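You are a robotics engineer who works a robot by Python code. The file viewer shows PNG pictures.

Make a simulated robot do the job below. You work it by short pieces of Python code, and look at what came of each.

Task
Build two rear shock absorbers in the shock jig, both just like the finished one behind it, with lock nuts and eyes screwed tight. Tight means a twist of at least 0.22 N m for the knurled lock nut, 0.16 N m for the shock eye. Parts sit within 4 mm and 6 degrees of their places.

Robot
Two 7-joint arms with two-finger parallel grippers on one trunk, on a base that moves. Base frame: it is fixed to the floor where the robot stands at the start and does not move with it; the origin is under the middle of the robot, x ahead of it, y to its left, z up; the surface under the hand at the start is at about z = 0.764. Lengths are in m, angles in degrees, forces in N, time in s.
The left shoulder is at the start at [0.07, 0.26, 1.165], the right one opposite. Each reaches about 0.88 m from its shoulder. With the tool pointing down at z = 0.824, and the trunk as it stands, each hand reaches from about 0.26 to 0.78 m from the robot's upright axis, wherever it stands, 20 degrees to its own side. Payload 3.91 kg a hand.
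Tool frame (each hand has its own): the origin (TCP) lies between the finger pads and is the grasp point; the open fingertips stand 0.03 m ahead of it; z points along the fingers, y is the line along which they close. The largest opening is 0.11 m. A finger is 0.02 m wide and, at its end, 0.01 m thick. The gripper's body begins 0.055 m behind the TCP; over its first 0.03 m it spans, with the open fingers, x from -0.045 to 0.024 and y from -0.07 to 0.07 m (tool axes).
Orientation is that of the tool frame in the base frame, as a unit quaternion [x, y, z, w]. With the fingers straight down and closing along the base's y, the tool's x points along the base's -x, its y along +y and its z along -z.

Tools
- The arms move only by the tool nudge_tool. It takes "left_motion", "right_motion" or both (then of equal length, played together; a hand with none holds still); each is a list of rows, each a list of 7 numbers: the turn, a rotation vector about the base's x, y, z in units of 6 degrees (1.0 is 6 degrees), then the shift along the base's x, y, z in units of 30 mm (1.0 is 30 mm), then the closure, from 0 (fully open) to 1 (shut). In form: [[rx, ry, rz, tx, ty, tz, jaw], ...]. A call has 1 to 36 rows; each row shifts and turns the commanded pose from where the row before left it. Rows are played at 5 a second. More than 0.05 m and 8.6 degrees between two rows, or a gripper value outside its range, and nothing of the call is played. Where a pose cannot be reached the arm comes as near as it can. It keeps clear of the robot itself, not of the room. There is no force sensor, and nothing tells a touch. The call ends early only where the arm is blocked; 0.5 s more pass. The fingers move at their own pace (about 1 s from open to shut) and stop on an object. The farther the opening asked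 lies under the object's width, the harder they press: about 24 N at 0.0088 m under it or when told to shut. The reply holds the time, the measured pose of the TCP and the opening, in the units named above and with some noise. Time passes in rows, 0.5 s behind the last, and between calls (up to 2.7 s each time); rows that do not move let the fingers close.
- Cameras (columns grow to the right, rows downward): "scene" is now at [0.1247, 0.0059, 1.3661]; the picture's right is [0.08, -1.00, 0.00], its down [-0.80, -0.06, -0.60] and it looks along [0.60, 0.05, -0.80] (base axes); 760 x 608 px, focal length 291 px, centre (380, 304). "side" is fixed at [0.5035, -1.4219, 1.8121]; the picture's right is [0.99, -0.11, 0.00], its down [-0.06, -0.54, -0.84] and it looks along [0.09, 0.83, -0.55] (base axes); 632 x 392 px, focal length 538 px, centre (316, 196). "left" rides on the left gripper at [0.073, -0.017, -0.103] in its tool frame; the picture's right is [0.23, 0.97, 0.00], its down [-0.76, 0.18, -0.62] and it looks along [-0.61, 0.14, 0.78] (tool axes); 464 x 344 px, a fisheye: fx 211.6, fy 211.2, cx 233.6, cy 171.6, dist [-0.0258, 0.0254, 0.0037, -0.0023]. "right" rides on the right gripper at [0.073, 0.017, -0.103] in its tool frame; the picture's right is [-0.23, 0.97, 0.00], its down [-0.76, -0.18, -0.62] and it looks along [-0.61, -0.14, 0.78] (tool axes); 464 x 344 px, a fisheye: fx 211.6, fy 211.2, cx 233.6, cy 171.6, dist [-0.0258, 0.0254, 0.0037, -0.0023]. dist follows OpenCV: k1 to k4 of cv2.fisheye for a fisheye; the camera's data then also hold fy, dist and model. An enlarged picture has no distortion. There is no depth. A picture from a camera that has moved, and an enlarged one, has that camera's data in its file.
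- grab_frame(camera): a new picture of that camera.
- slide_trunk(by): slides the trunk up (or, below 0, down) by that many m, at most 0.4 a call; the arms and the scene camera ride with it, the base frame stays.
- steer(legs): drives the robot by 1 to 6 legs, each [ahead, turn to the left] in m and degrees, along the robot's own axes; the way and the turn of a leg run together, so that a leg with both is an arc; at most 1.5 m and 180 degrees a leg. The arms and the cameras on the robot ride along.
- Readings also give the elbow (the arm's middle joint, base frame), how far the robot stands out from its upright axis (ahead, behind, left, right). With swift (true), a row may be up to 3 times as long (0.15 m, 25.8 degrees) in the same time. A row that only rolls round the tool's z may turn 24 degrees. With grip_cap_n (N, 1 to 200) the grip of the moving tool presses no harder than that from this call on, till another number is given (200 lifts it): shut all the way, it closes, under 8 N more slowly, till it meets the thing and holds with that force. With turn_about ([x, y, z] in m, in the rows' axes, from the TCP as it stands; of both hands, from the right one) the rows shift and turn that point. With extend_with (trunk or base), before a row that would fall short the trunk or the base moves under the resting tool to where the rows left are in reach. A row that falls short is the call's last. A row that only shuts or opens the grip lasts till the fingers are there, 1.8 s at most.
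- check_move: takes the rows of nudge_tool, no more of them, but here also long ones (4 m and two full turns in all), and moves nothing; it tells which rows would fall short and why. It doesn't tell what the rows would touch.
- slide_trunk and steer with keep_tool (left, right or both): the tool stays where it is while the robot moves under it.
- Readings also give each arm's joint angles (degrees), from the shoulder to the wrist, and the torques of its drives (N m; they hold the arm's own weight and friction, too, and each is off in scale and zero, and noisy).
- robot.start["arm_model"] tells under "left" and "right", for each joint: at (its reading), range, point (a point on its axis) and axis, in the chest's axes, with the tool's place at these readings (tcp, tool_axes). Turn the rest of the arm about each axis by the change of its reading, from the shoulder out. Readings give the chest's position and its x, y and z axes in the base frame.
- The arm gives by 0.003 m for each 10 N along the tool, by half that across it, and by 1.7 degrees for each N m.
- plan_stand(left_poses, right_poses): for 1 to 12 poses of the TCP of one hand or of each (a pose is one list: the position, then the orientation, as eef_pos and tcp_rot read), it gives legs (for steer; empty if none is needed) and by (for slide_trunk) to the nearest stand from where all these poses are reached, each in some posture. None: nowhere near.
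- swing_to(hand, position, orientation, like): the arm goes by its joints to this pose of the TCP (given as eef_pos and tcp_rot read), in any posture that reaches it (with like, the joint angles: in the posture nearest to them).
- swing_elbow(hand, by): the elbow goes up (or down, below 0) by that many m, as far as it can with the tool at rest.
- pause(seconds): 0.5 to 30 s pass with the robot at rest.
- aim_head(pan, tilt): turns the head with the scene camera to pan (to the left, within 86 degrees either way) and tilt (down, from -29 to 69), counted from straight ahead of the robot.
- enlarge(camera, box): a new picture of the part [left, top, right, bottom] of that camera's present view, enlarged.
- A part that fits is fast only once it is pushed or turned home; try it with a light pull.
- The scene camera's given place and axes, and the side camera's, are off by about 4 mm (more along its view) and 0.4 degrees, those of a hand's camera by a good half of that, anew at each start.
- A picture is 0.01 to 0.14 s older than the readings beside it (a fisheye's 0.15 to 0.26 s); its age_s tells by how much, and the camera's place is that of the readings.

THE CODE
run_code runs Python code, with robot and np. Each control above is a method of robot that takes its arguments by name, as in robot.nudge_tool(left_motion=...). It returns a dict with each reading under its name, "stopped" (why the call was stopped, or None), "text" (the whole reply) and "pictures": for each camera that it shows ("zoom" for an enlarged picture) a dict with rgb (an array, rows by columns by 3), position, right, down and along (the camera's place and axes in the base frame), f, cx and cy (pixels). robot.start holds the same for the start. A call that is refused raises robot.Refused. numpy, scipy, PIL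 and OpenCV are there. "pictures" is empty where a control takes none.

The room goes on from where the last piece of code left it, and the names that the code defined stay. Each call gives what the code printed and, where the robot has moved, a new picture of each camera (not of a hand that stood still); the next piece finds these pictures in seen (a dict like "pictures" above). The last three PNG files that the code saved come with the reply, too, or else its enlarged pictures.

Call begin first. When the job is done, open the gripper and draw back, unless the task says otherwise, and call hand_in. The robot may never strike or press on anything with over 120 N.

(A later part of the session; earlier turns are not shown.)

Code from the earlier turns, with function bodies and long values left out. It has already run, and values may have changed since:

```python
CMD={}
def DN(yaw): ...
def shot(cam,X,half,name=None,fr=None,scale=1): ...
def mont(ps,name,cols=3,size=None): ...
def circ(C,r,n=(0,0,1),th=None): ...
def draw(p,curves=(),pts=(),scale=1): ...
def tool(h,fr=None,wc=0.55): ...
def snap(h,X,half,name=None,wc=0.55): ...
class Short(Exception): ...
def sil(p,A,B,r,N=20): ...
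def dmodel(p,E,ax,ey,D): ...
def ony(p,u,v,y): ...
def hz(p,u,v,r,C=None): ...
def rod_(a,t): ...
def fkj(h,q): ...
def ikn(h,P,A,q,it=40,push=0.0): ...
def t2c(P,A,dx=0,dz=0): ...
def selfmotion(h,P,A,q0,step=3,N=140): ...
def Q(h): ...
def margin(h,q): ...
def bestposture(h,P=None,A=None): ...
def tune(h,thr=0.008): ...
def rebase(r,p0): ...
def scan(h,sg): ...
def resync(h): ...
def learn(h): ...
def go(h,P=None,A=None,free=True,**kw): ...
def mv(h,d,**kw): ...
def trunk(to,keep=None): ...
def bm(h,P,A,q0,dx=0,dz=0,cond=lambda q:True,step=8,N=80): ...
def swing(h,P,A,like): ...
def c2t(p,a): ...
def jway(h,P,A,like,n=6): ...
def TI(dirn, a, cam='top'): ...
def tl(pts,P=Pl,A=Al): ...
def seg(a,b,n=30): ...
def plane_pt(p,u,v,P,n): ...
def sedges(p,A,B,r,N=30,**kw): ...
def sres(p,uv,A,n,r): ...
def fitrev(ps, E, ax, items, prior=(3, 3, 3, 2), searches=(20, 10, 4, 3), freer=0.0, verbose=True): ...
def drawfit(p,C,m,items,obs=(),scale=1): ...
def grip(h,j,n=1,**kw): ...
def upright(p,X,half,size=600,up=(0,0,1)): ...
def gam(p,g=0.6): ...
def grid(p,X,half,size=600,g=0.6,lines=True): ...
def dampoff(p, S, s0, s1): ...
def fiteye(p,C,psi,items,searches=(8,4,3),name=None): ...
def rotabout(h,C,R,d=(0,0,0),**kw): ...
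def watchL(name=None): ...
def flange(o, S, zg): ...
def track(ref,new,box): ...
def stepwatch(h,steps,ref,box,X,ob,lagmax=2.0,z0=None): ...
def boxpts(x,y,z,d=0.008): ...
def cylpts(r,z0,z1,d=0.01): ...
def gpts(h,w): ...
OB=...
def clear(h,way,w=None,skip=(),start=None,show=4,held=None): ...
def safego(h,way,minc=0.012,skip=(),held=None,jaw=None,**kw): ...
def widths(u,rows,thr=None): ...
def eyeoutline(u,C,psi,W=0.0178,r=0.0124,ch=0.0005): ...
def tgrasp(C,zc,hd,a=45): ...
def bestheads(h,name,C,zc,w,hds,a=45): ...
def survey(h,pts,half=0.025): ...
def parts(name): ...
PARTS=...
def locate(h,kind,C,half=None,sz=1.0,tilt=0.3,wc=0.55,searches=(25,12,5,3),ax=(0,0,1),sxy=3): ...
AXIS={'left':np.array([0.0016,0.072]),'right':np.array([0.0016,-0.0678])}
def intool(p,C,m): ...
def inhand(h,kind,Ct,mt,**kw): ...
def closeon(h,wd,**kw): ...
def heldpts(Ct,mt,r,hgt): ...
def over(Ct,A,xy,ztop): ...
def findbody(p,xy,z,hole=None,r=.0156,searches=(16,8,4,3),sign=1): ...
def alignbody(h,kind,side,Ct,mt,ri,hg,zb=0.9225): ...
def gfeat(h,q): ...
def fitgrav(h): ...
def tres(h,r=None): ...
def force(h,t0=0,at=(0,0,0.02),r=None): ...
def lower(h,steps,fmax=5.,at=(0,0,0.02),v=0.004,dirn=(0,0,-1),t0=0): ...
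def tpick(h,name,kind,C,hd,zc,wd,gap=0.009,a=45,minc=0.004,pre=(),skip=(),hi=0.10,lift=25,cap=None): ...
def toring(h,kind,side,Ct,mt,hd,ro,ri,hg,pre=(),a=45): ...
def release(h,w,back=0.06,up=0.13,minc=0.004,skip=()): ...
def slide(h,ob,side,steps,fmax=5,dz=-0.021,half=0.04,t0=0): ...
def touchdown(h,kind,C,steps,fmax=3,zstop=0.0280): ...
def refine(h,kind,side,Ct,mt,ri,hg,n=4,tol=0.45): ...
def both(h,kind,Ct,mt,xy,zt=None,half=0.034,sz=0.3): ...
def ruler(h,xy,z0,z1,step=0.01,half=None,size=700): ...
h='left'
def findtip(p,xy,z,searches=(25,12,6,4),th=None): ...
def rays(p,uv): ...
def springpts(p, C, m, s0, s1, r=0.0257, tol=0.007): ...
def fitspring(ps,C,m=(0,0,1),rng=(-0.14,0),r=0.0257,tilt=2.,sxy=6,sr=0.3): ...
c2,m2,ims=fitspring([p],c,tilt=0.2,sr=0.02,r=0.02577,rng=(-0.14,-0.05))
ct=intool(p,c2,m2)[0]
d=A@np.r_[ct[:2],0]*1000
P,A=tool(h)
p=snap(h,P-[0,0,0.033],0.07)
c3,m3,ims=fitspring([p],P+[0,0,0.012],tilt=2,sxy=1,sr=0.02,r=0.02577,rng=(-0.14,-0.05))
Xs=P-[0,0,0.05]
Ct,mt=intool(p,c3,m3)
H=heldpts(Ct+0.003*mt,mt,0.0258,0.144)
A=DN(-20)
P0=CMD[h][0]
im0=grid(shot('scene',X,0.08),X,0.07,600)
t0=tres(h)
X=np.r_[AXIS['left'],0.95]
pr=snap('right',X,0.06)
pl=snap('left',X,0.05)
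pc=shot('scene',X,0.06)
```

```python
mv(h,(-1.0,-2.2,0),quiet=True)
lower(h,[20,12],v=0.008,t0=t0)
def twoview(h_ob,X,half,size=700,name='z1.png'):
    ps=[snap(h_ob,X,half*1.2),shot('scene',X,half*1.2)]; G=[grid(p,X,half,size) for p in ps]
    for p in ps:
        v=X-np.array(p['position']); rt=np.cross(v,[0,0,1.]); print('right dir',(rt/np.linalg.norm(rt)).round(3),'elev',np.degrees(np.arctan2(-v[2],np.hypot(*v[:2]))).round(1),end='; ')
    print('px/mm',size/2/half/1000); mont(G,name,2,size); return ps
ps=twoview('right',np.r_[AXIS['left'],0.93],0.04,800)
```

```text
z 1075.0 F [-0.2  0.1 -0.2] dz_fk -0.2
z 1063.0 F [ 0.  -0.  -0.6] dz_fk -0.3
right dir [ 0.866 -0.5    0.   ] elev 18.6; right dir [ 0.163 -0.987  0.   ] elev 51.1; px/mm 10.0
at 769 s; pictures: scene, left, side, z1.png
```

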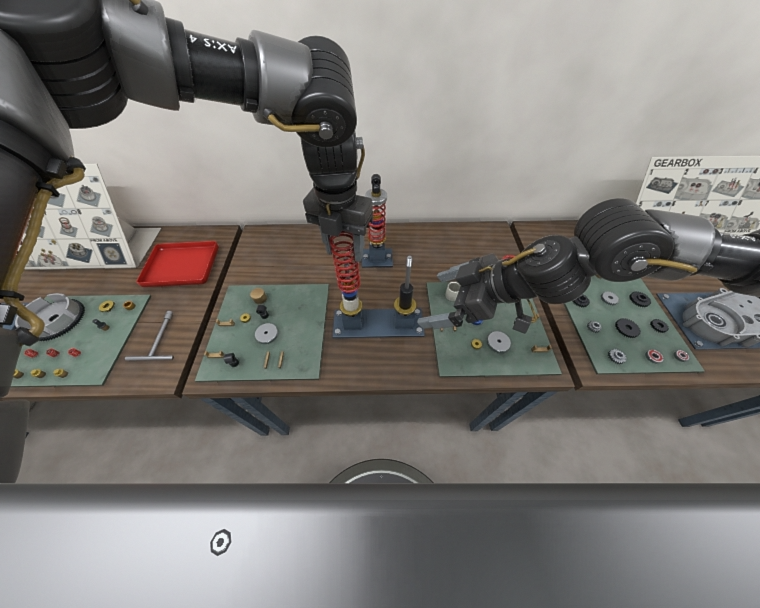

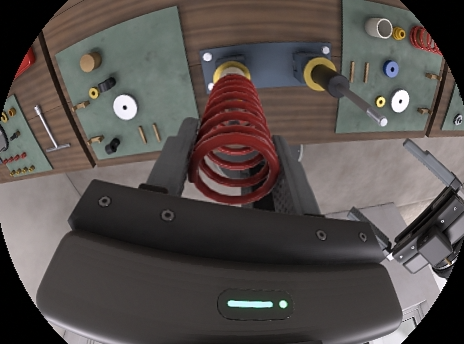

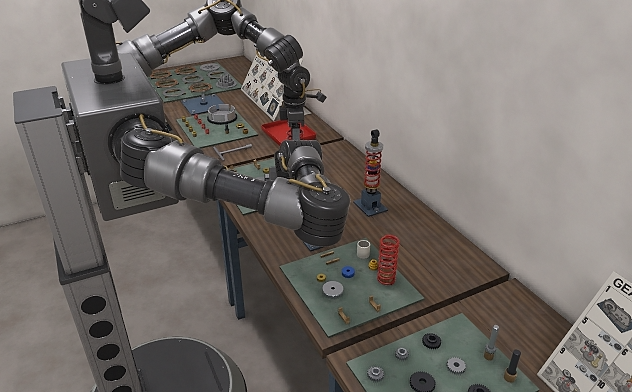

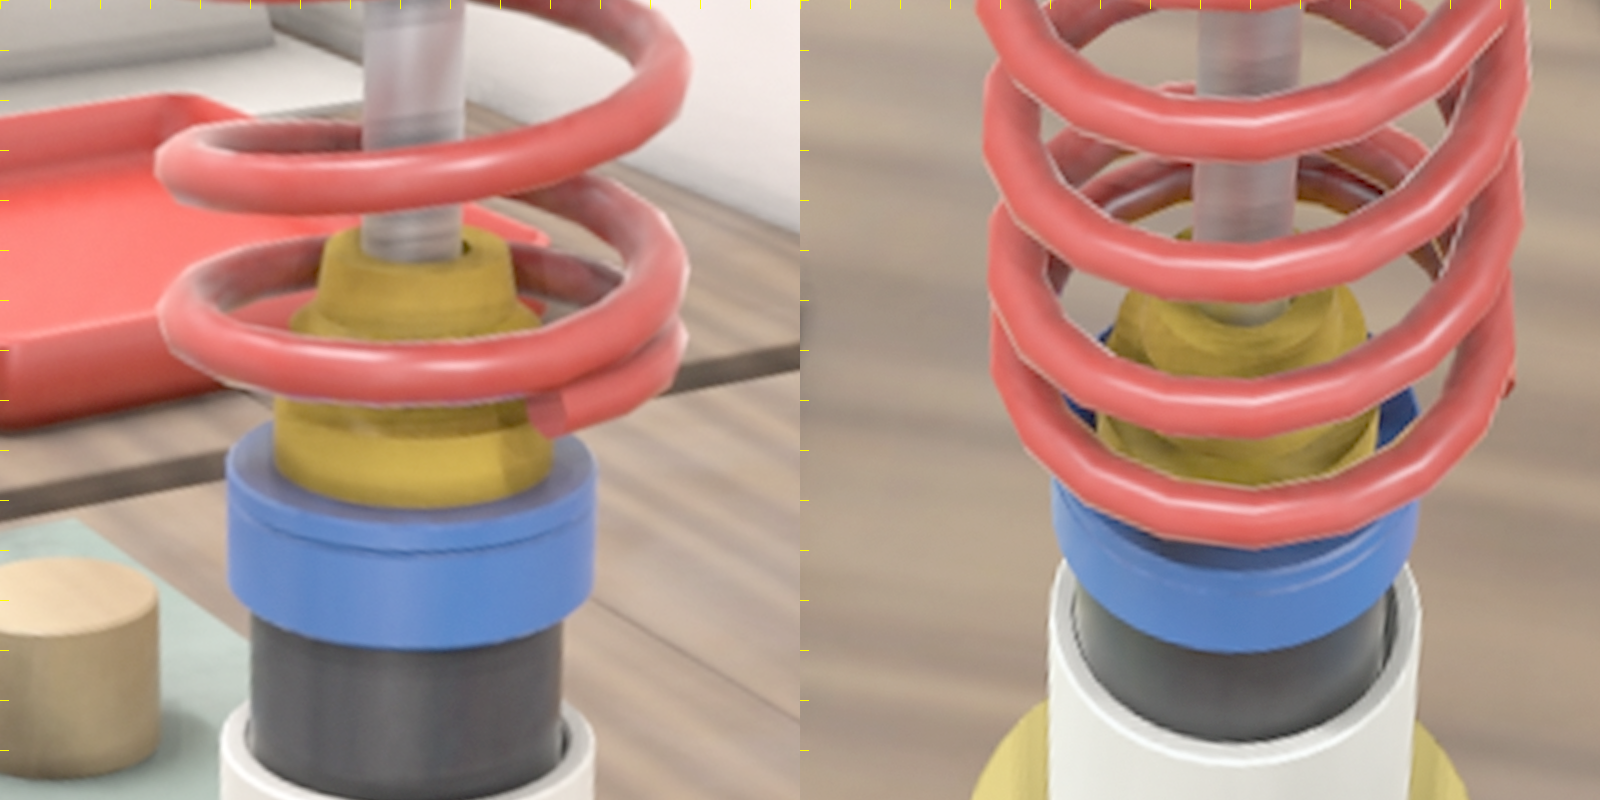

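```python
mv(h,(-0.5,1.4,0),quiet=True)
hit=lower(h,[5,4,3,3,5,8,6],v=0.005,t0=t0,fmax=4)
ps=twoview('right',np.r_[AXIS['left'],0.895],0.04,800)
```

```text
z 1058.0 F [-0.   0.2 -0.4] dz_fk 0.9
z 1054.0 F [ 0.2 -0.  -1.3] dz_fk 0.1
z 1051.0 F [ 0.2  0.2 -0.6] dz_fk -0.0
z 1048.0 F [ 0.4 -0.1 -0.9] dz_fk 0.4
z 1043.0 F [ 0.3  0.  -0.3] dz_fk -0.2
z 1035.0 F [ 0.5 -0.5 -2.2] dz_fk 0.1
z 1029.0 F [ 0.4 -0.1 -1.9] dz_fk -0.1
right dir [ 0.866 -0.5    0.   ] elev 23.7; right dir [ 0.163 -0.987  0.   ] elev 52.9; px/mm 10.0
at 775 s; pictures: scene, left, side, z1.png
```

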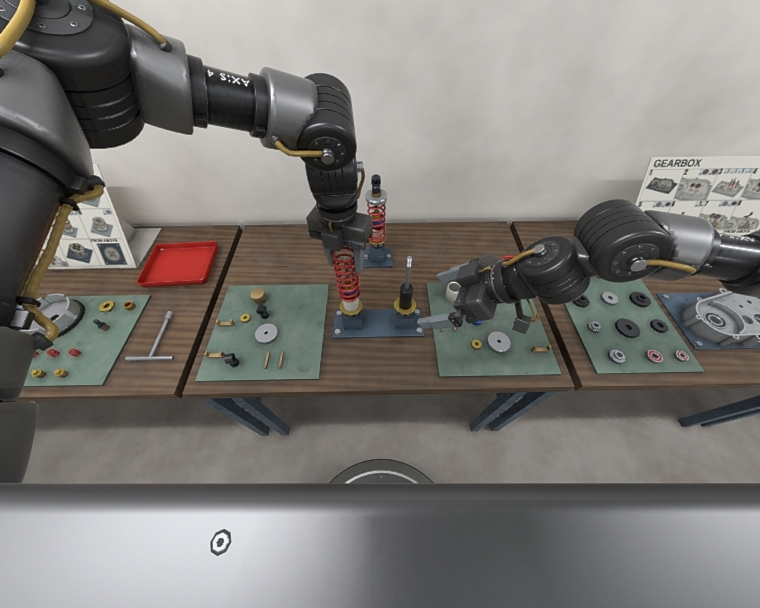

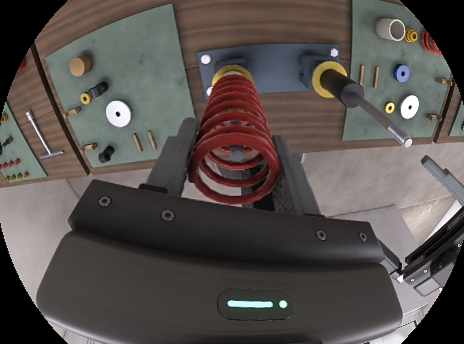

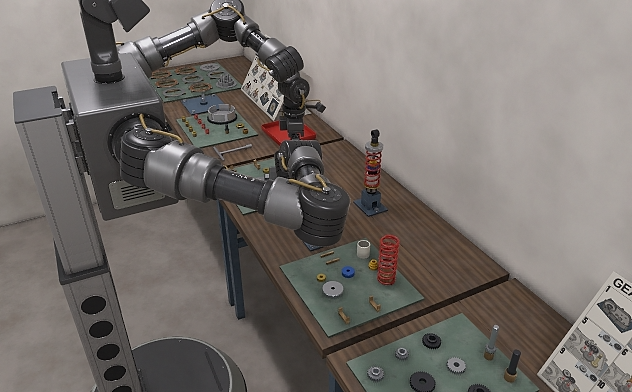

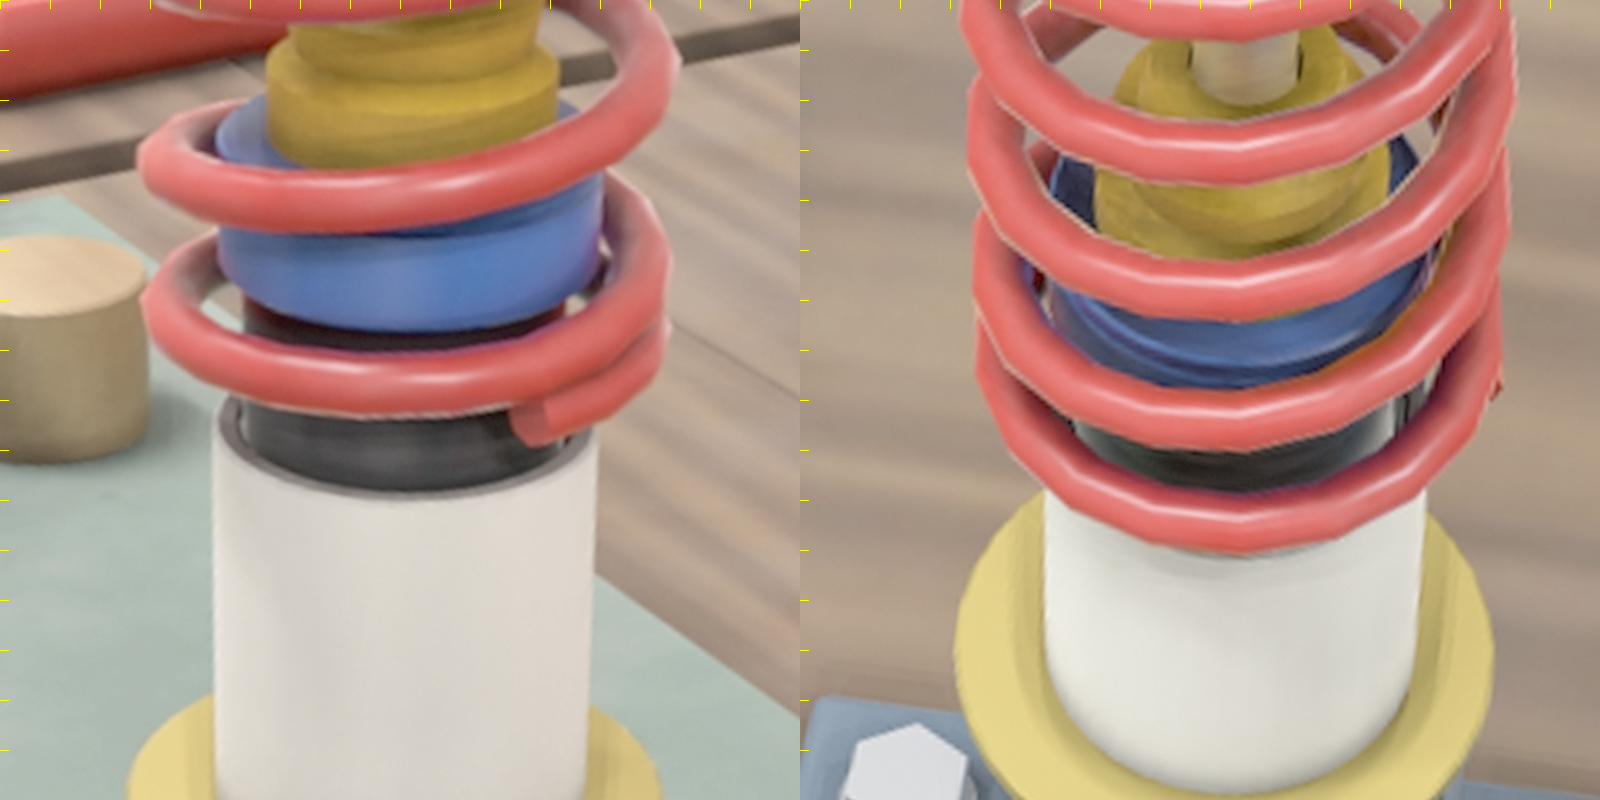

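```python
t0=tres(h)
hit=lower(h,[3,3,2,2,3,5,8,8,8],v=0.005,t0=t0,fmax=4)
if not hit: hit=lower(h,[2,2,1.5,1.5,1,1,1,1,1],t0=t0,fmax=5)
ps=twoview('right',np.r_[AXIS['left'],0.87],0.045,800)
```

```text
z 1026.0 F [-0.8  0.3  1.6] dz_fk -0.0
z 1023.0 F [-0.4  0.2  1.5] dz_fk -0.2
z 1021.0 F [-0.6  0.1  1.7] dz_fk -0.8
z 1019.0 F [-0.5  0.4  1.4] dz_fk -0.5
z 1016.0 F [ 0.2 -0.1 -0.1] dz_fk -1.1
z 1011.0 F [-0.3 -0.1  1. ] dz_fk -0.8
z 1003.0 F [-0.2  0.1  0.4] dz_fk -1.4
z 995.0 F [-0.2  0.2  1.5] dz_fk -0.5
z 987.0 F [-0.3  0.2  0.8] dz_fk -0.7
z 985.0 F [-0.2  0.2  2. ] dz_fk -1.5
z 983.0 F [-0.1 -0.   2.1] dz_fk -0.1
z 981.5 F [-1.   0.7  6.7] dz_fk 1.1
right dir [ 0.866 -0.5    0.   ] elev 27.1; right dir [ 0.162 -0.987  0.   ] elev 54.1; px/mm 8.88888888888889
at 782 s; pictures: scene, left, side, z1.png
```

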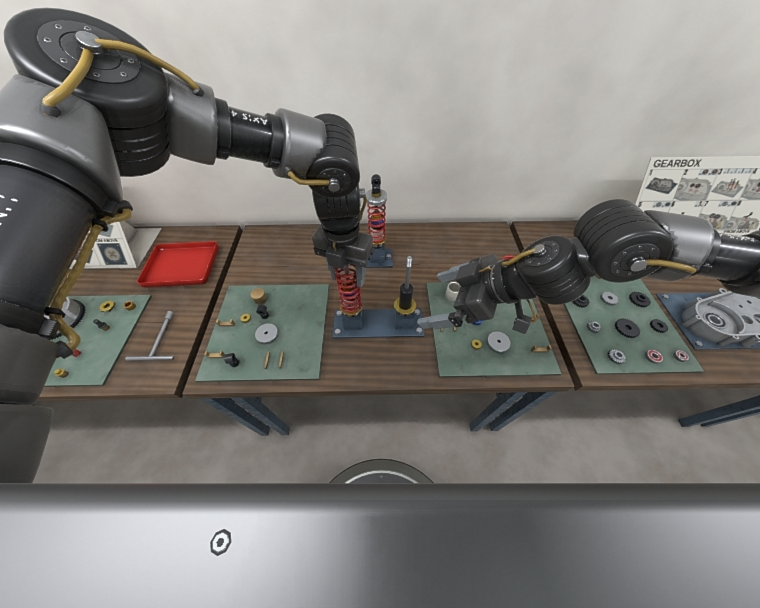

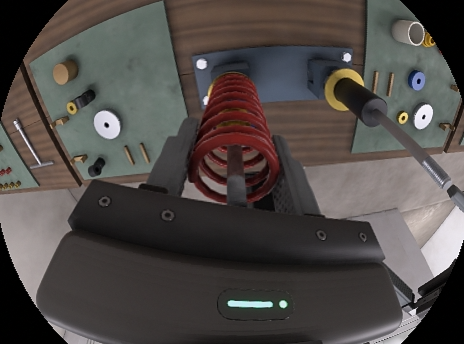

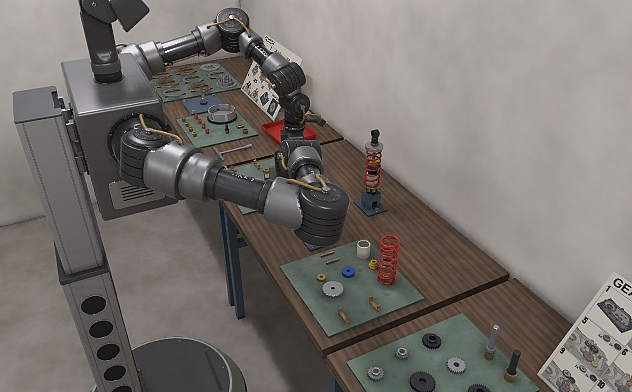

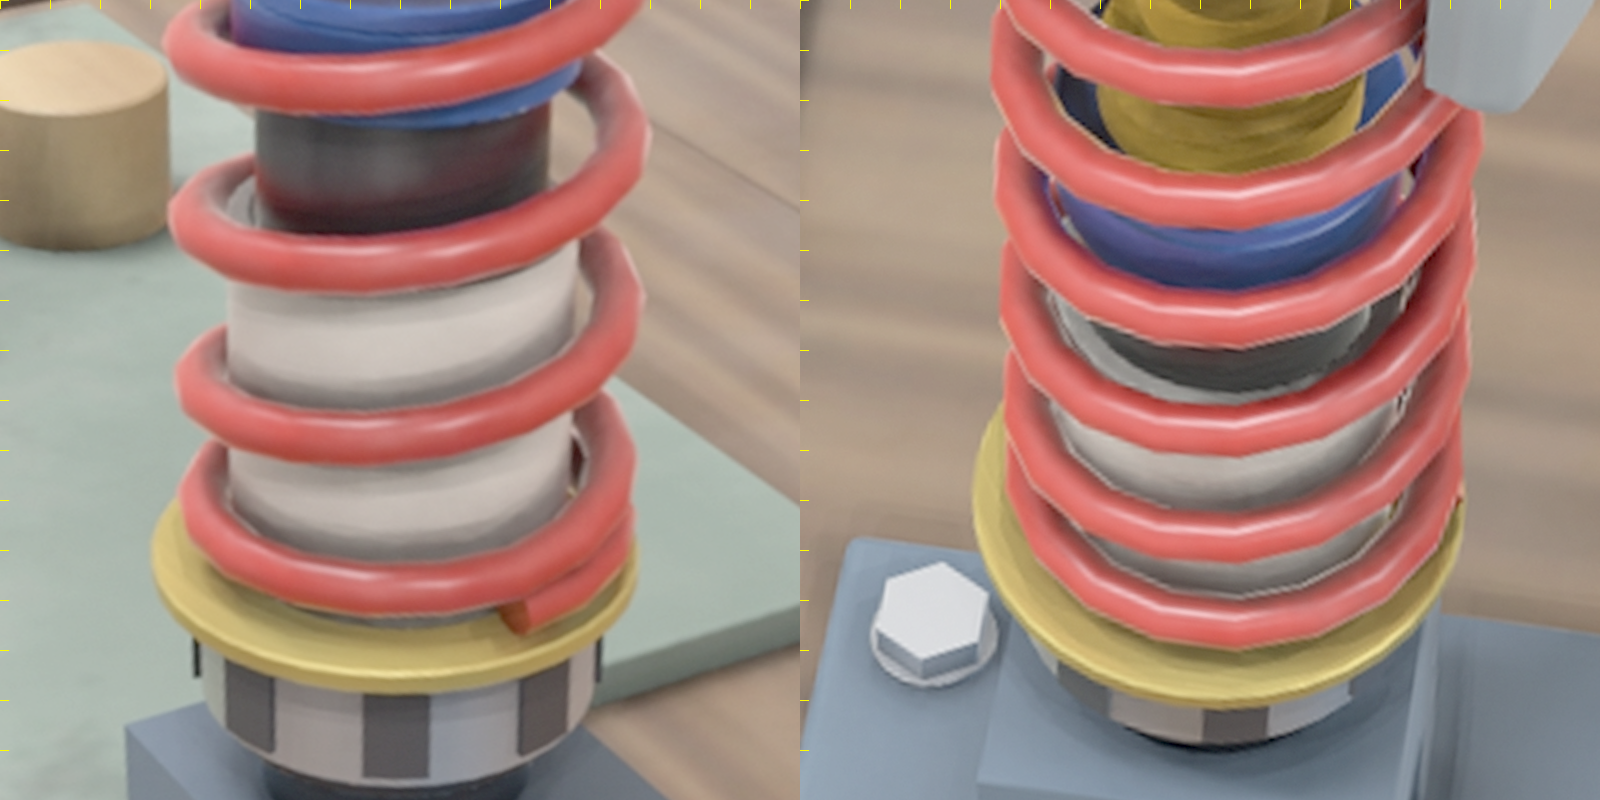

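```python
mv(h,(0,0,1),quiet=True)
grip(h,1-0.057/0.11); grip(h,1-0.072/0.11)
OB['sprL']=(0.0016,0.071,0.026,0.997)
P0=CMD[h][0]; safego(h,[((P0[0],P0[1],1.085),None)],minc=0.005,v=0.02)
X=np.r_[AXIS['left'],0.985]; im0=grid(snap('right',X,0.06),X,0.05,600)
CcL=np.array([-0.0336,0.3042,0.781])
for yaw in (-60,-40,-20,0,20,40,60):
    print(yaw,end=' '); clear(h,[((CcL[0],CcL[1],0.7993),DN(yaw))],w=0.07,skip=('capL','table'),start=(np.r_[CcL[:2],0.9],DN(yaw)),show=3)
mont([im0],'z1.png')
```

```text
left width 0.0574
left width 0.0725
clear: finger-sprL 9, body-rodL 11, finger-bumpL 21
left cmd [  -0.    69.8 1085. ] read-cmd [ 1.8 -0.1  0. ] fk-cmd [ 1.3  0.4 -0.3] deg [ 0.15  0.05 -0.09] w 0.0725 q [115.3, 5.9, -117.4, 88.7, -66.1, 25.7, -26.9]
-60 clear: finger-eye1 -3, finger-barA5 10, finger-barA4 18
-40 clear: finger-eye1 8, finger-barA5 20, finger-barB5 27
-20 clear: finger-eye1 24, finger-nutL 27, finger-barB5 31
0 clear: finger-nutL 35, finger-eye1 37, body-eye1 43
20 clear: body-eye2 44, finger-eye2 45, body-eye1 45
40 clear: finger-eye1 35, finger-eye2 39, finger-barA5 42
60 clear: finger-eye1 22, finger-barA5 29, finger-barA4 33
at 786 s; pictures: scene, left, side, z1.png
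```

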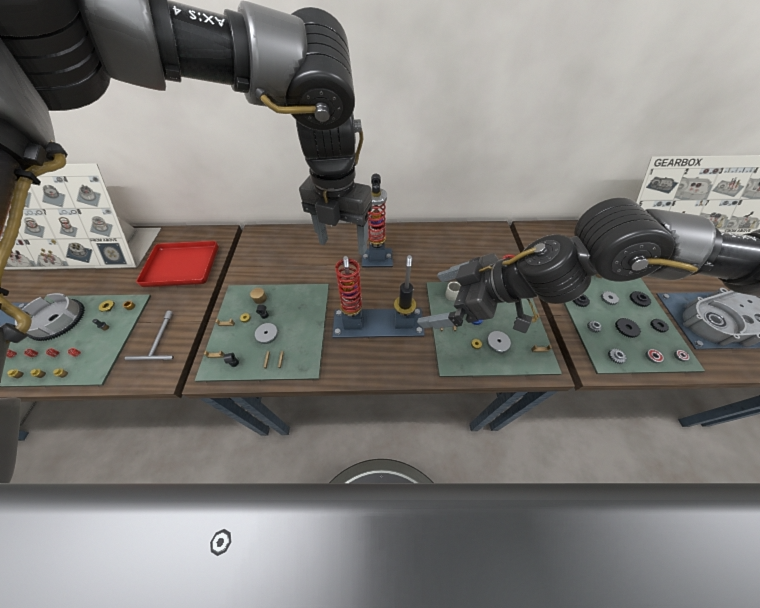

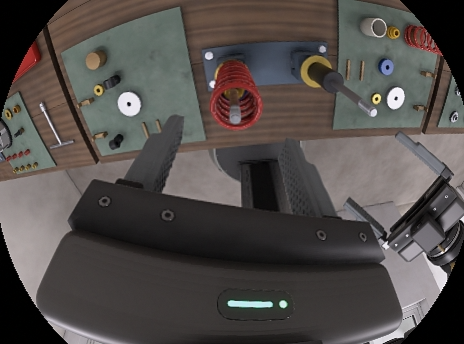

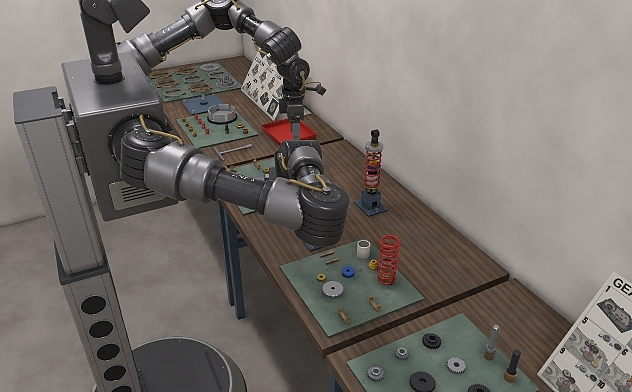

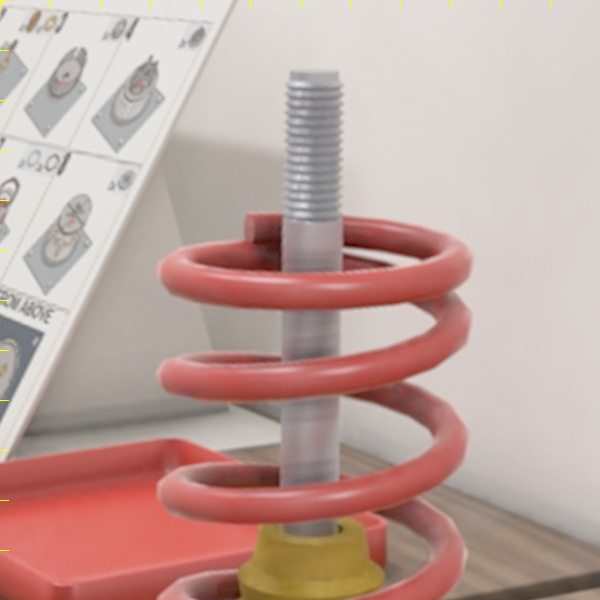

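```python
def vapproach(h,name,kind,C,yaw,ztip,wd,gap=0.012,pre=(),minc=0.005,half=None,skip=()):
    A=DN(yaw); sk=(name,'table')+tuple(skip); z=ztip+0.03
    safego(h,list(pre)+[((C[0],C[1],z+0.10),A),((C[0],C[1],z+0.035),A)],jaw=1-(wd+gap)/0.11,minc=minc,skip=sk)
    Cf,m,im0,p=locate(h,kind,C,half=half)
    if np.linalg.norm(Cf-C)>0.006: mont([im0],'z1.png'); raise Short('far from the expected place')
    d=Cf-p['tool'][0]; P=CMD[h][0]+np.r_[d[:2],0]
    safego(h,[((P[0],P[1],z+0.02),A),((P[0],P[1],z),A)],minc=minc,skip=sk,v=0.01)
    Cf,m,im1,p=locate(h,kind,Cf,searches=(12,5,3),half=half); Ct,mt=intool(p,Cf,m)
    print('in tool',(Ct*1000).round(2),'F',force(h).round(1)); return Ct,mt,[im0,im1]
Ct,mt,ims=vapproach(h,'capL','cap',CcL,0,0.7698,0.0572,gap=0.013,pre=[((-0.02,0.2,1.07),DN(-10))])
mont(ims,'z1.png',2,700)
```

```text
clear: finger-rodL 24, finger-eye1 37, finger-nutL 43
left cmd [-33.6 304.2 834.8] read-cmd [ 1.   0.9 -0.4] fk-cmd [ 1.6  3.  -1.6] deg [0.04 0.23 0.32] w 0.0704 q [87.0, 35.6, -123.3, 92.2, -55.1, -3.5, -32.5]
fit [-33.97 302.96 780.99] axis [-0.0002 -0.0007  1.    ] dr [ 0. -0.] n 84 inl 0.87
clear: finger-nutL 36, finger-eye1 37, finger-barB5 43
left cmd [-34.4 302.6 799.8] read-cmd [ 1.4  0.7 -1.2] fk-cmd [ 1.5  2.3 -1.5] deg [0.04 0.23 0.32] w 0.0704 q [82.7, 33.8, -123.7, 87.8, -52.2, -4.5, -34.6]
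fit [-34.06 304.05 779.53] axis [-0.0016 -0.0011  1.    ] dr [-0. -0.] n 84 inl 0.88
in tool [-0.28 -1.12 19.68] F [-0.1 -0.   0.8]
at 792 s; pictures: scene, left, side, z1.png
```

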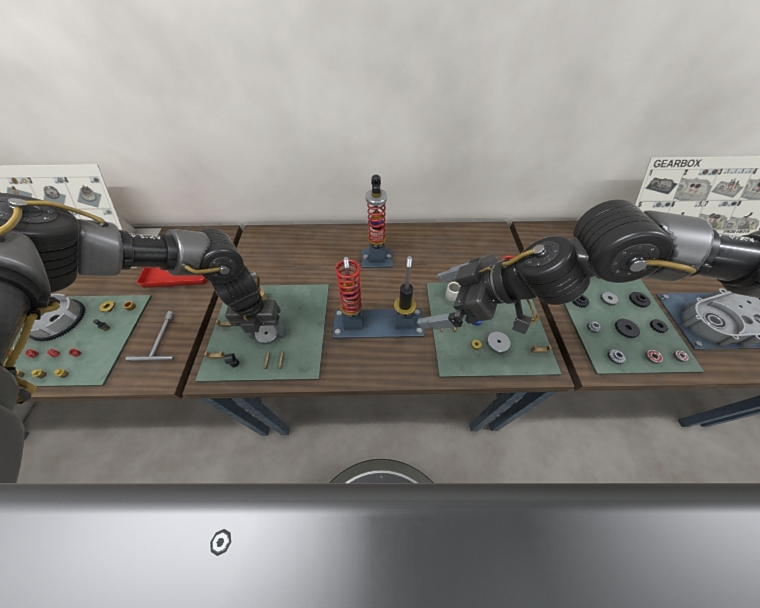

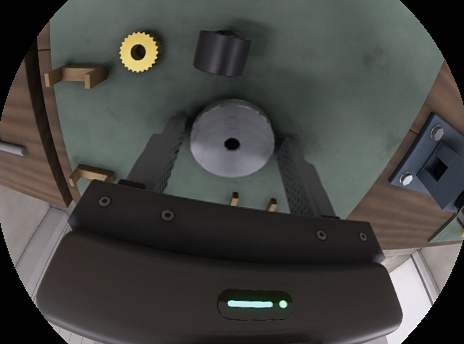

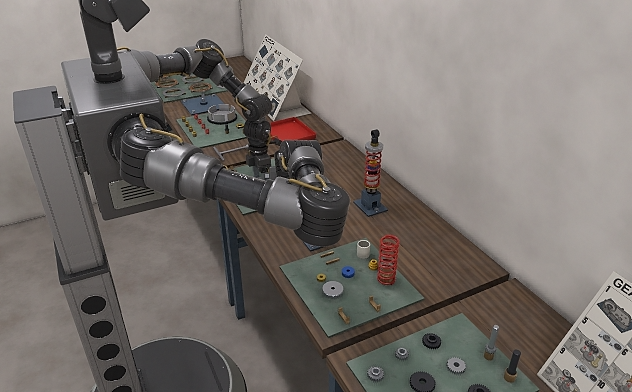

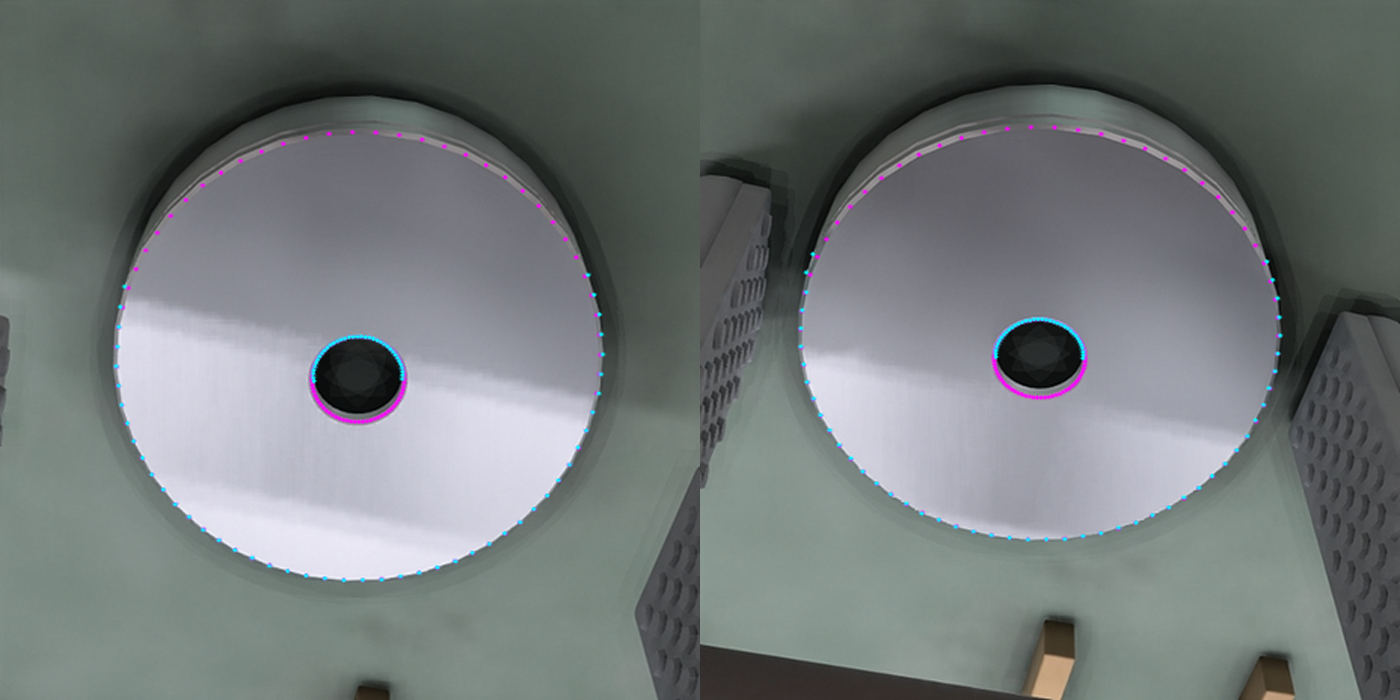

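```python
pn1=snap(h,(0.0165,0.3744,0.775),0.02); pe1=snap(h,(0.027,0.325,0.795),0.035)
def vgrip(h,name,kind,Ct,mt,wd,lift=25,half=None,**kw):
    A=CMD[h][1]; mv(h,A@np.r_[Ct[:2],0]*1000,quiet=True)
    closeon(h,wd,**kw); mv(h,(0,0,lift),v=0.008); OB.pop(name,None)
    return inhand(h,kind,Ct*[0,0,1],mt,searches=(16,8,4,3),half=half)
Ct,mt,im=vgrip(h,'capL','cap',Ct,mt,0.0575)
mont([im,pn1,pe1],'z1.png',3,600)
```

```text
left width 0.0623
left width 0.057
left cmd [-34.6 303.8 824.7] read-cmd [2.  0.9 0.5] fk-cmd [ 2.3  1.9 -0.1] deg [-0.19  0.25 -0.04] w 0.057 q [85.6, 35.3, -122.7, 91.2, -54.8, -4.1, -33.4]
fit [-34.53 304.07 805.24] axis [0.0064 0.0004 1.    ] dr [ 0. -0.] n 83 inl 0.86
in hand [-0.8   0.08 19.69] tilt from vertical [0.37 0.02]
at 796 s; pictures: scene, left, side, z1.png
```

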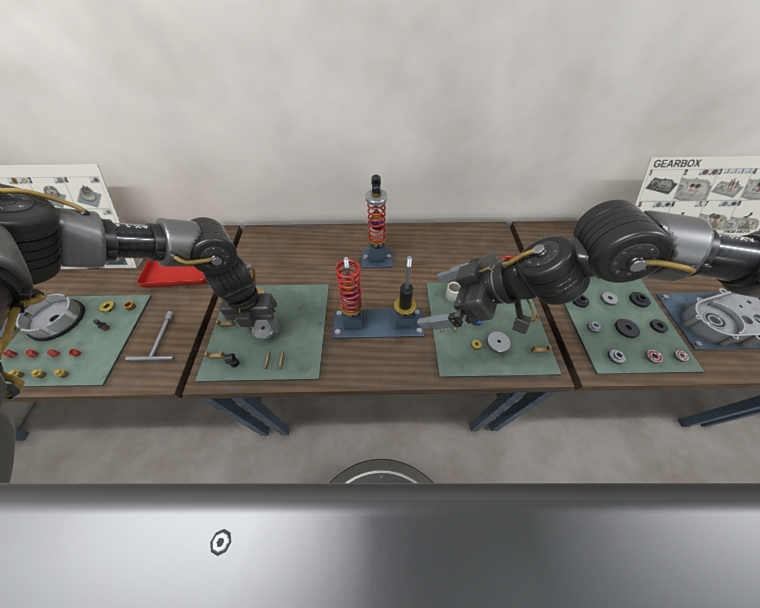

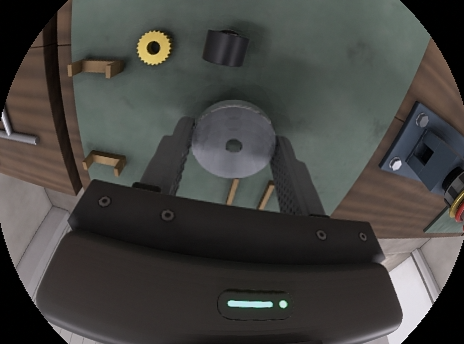

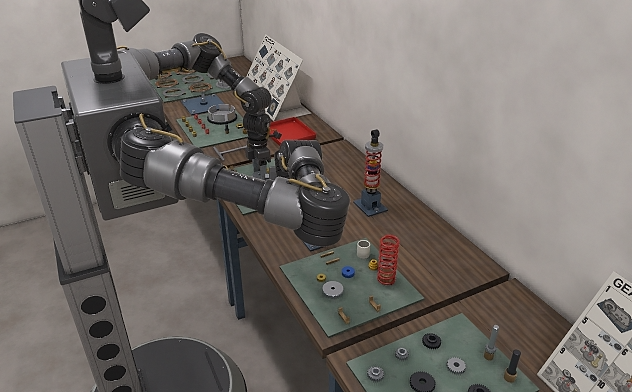

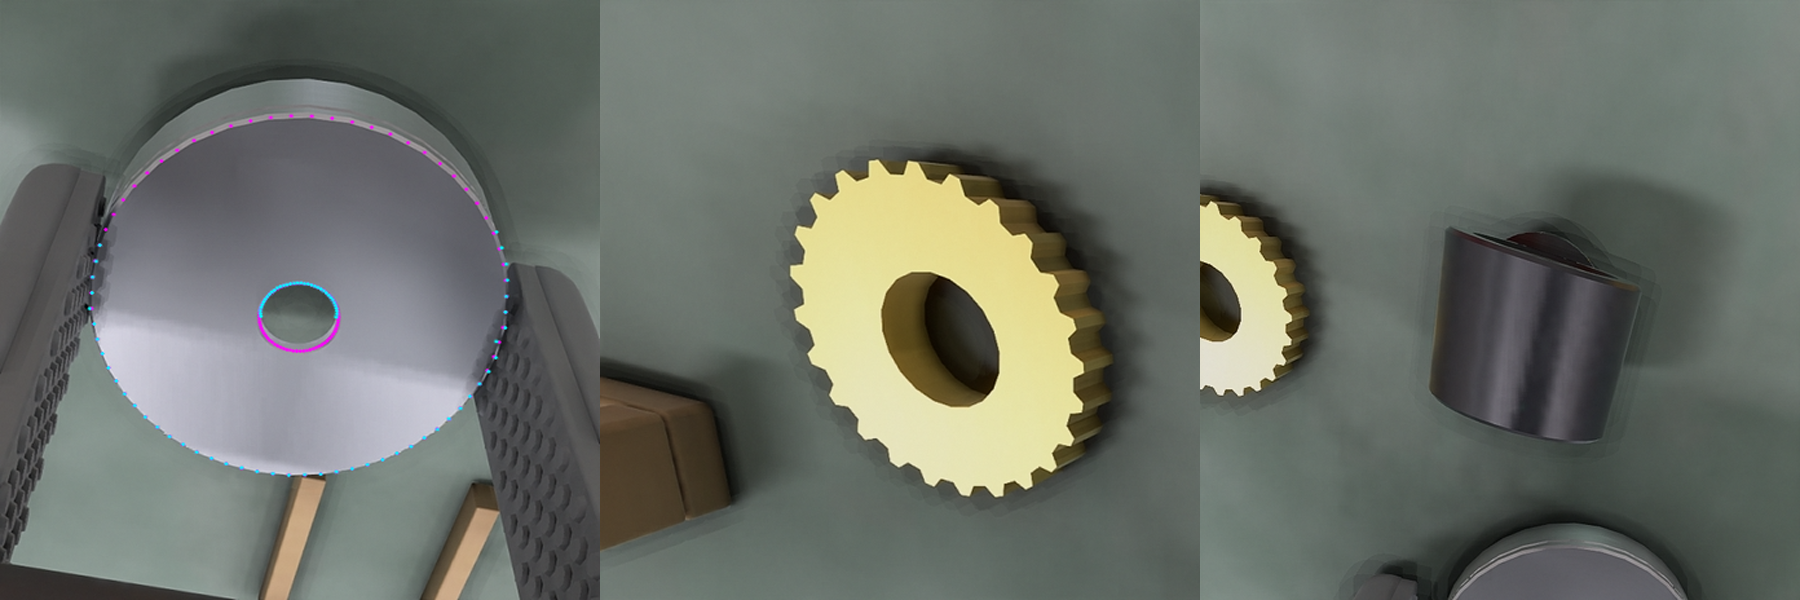

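```python
ZT=1.0236
H=heldpts(Ct,mt,0.029,0.0125); A=DN(0); P0=CMD[h][0]
safego(h,[(P0+[0,-0.01,0.16],None),((-0.035,0.19,1.075),A),(over(Ct,A,AXIS['left']+np.array([-0.034,-0.001]),ZT+0.024),A)],held=H,minc=0.008)
pause_=go(h,*CMD[h],quiet=True)
Cf,m,t,p,im=both(h,'cap',Ct,mt,AXIS['left']+np.array([0,-0.002]),half=0.045)
mont([im],'z1.png',2,800); print((t-Cf)*1000)
```

```text
clear: held-rodL 9, held-eye1 21, finger-rodL 23
left cmd [ -31.6   71.1 1067.3] read-cmd [1.1 2.2 0.4] fk-cmd [ 1.5  2.7 -0.2] deg [-0.11  0.02  0.09] w 0.057 q [110.9, 9.4, -110.4, 96.9, -70.8, 18.5, -2.1]
fit [ -31.56   71.96 1047.96] axis [ 0.009  -0.0011  1.    ] dr [0. 0.] n 81 inl 0.9
tip [   0.25   68.39 1023.6 ] res 0.208 n 33
[ 31.8159  -3.5649 -24.3629]
at 801 s; pictures: scene, left, side, z1.png
```

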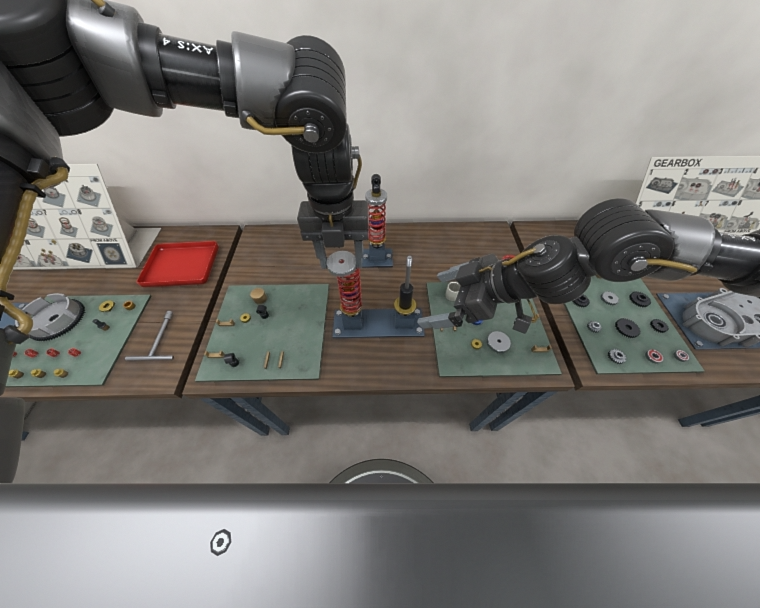

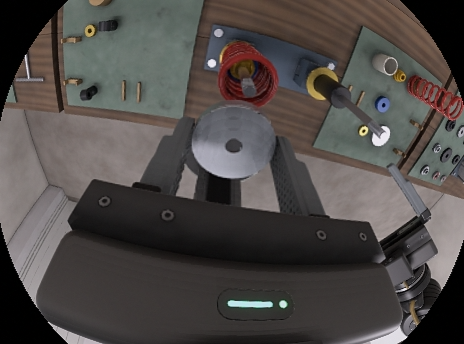

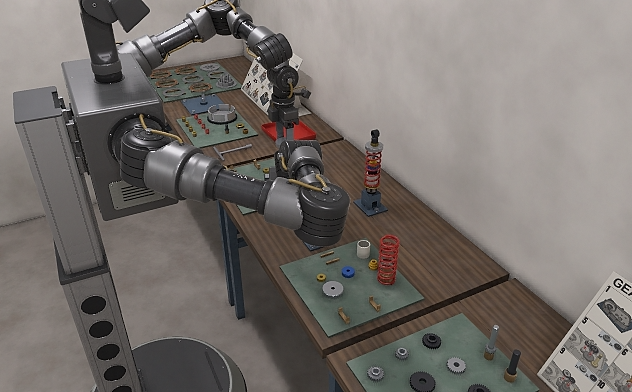

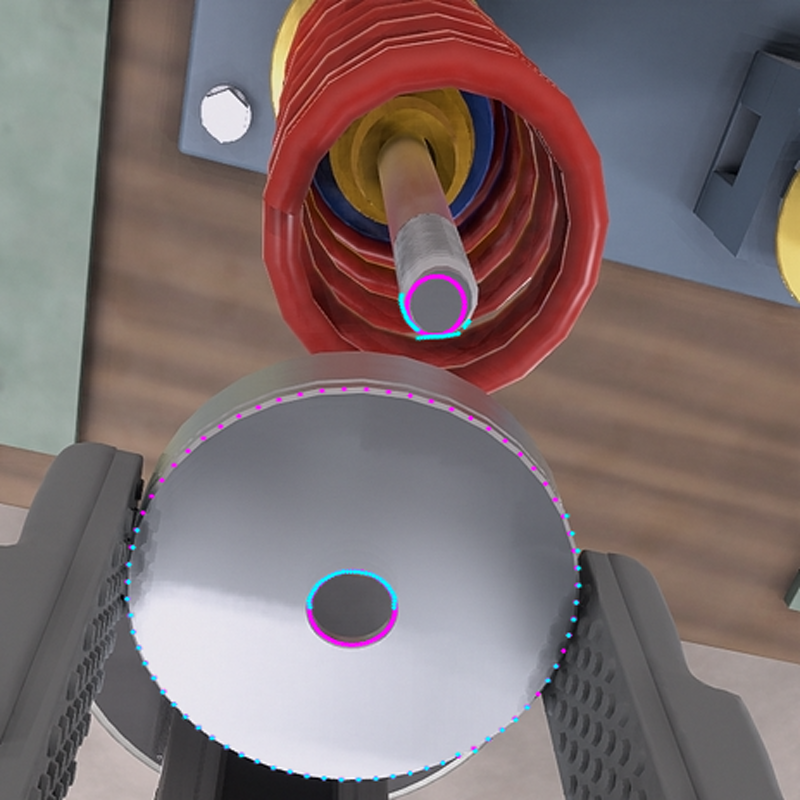

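```python
d=(t-Cf)*1000
mv(h,(d[0],d[1],0),v=0.012,quiet=True); t0=tres(h); lower(h,[12,7],v=0.006,t0=t0,fmax=4)
P,A=tool(h); C=P+A@Ct; p=snap(h,C,0.034); IT=PARTS['cap']; Cf,m,obs=fitrev(p,C,A@mt,IT,prior=(1,1,0.3,0.5),searches=(10,5,3))
p2=snap(h,C,0.012)
ps=twoview('right',np.r_[AXIS['left'],1.01],0.04,700,name='z2.png')
mont([draw(p2,[circ(np.r_[Cf[:2],ZT],.0039),circ(Cf,0.0055)])],'z1.png',2,600)
```

```text
z 1055.3 F [-0.3  0.5  0.1] dz_fk 1.1
z 1048.3 F [-0.8  0.3  1.5] dz_fk 0.2
fit [   0.02   68.04 1028.38] axis [ 0.011  -0.0005  0.9999] dr [0. 0.] n 79 inl 0.87
right dir [ 0.866 -0.5    0.   ] elev 5.9; right dir [ 0.163 -0.987  0.   ] elev 46.6; px/mm 8.75
at 804 s; pictures: scene, left, side, z2.png, z1.png
```

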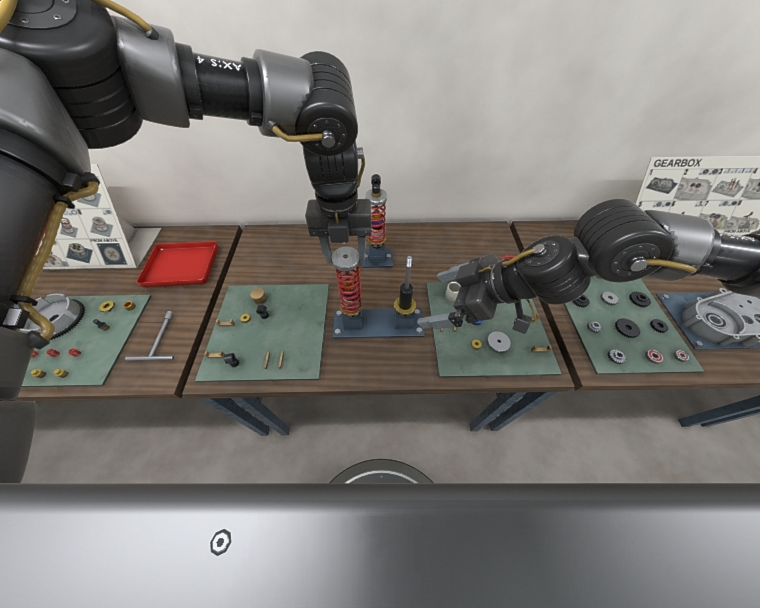

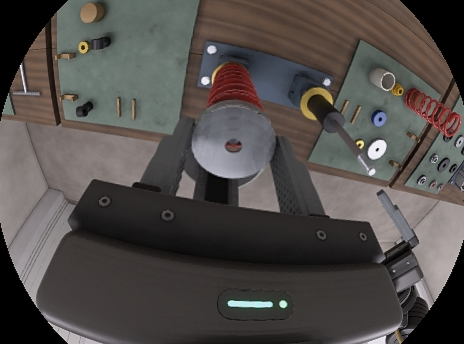

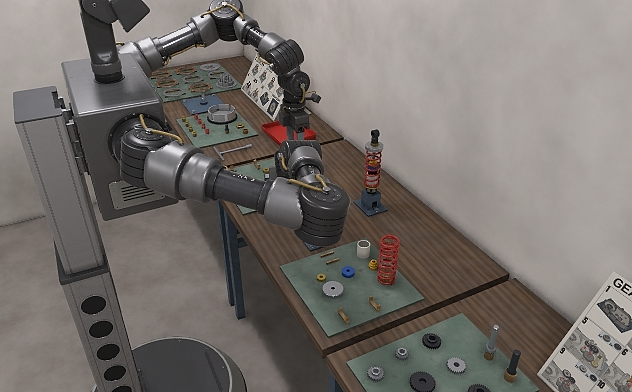

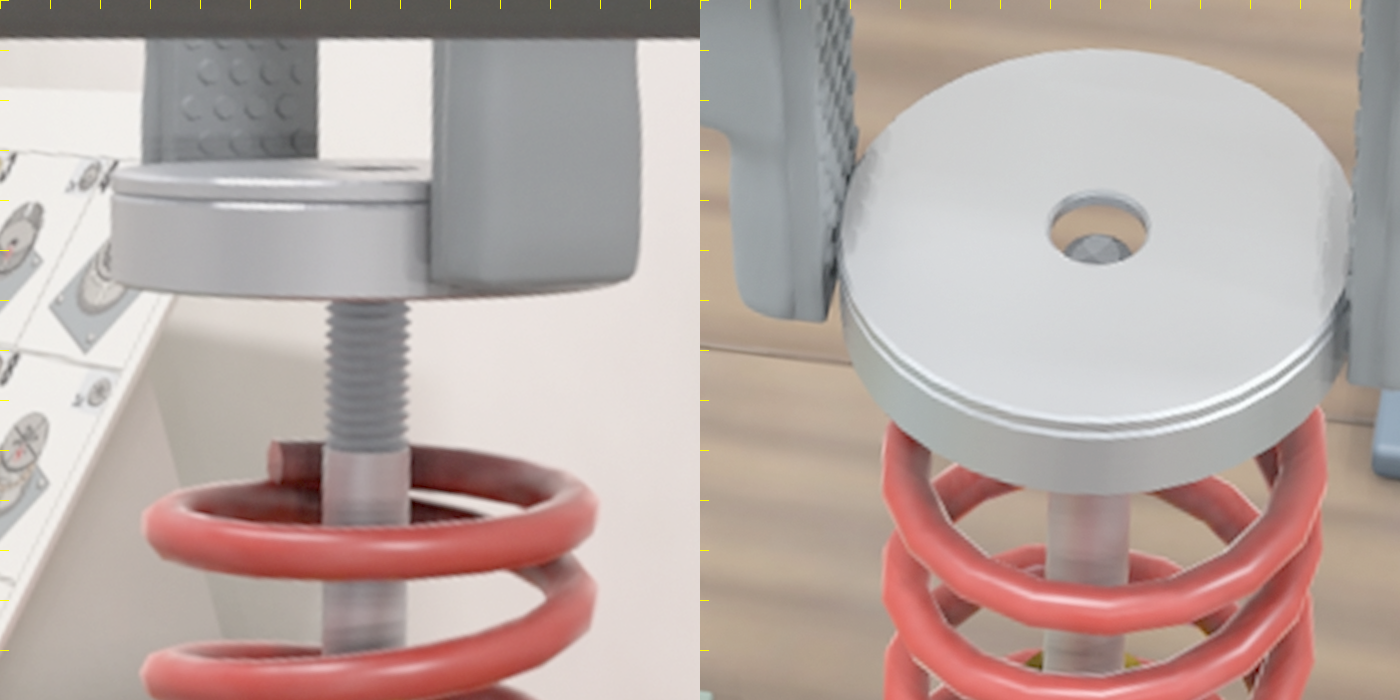

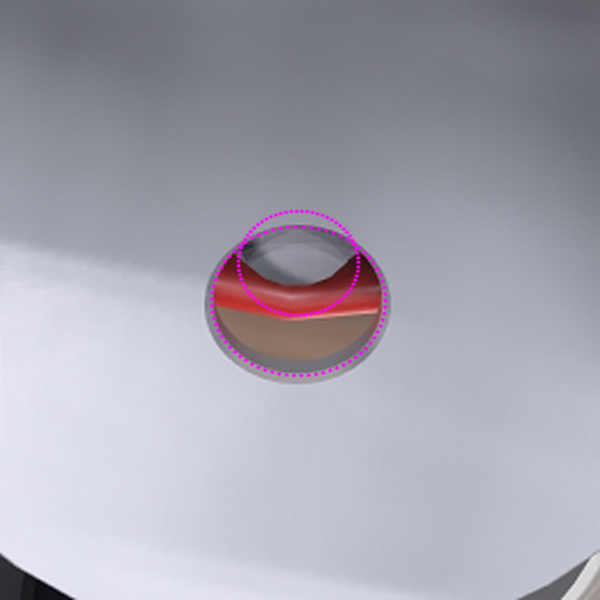

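```python
mv(h,(-0.7,0,0),quiet=True)
hit=lower(h,[3,2,2,2,2,3,4],v=0.004,t0=t0,fmax=4)
ps=twoview('right',np.r_[AXIS['left'],1.0],0.04,800,name='z1.png')
```

```text
z 1045.3 F [-0.7  0.5  1.9] dz_fk 0.5
z 1043.3 F [-0.7  0.5  1.8] dz_fk 0.7
z 1041.3 F [-0.4  0.5  2. ] dz_fk -0.1
z 1039.3 F [-0.7  0.5  1.7] dz_fk 0.1
z 1037.3 F [-0.2  0.7  1.5] dz_fk 0.2
z 1034.3 F [-0.4  0.8  1.4] dz_fk 1.3
z 1030.3 F [-0.2  0.8  1.8] dz_fk 1.0
right dir [ 0.866 -0.5    0.   ] elev 7.5; right dir [ 0.162 -0.987  0.   ] elev 47.2; px/mm 10.0
at 809 s; pictures: scene, left, side, z1.png
```

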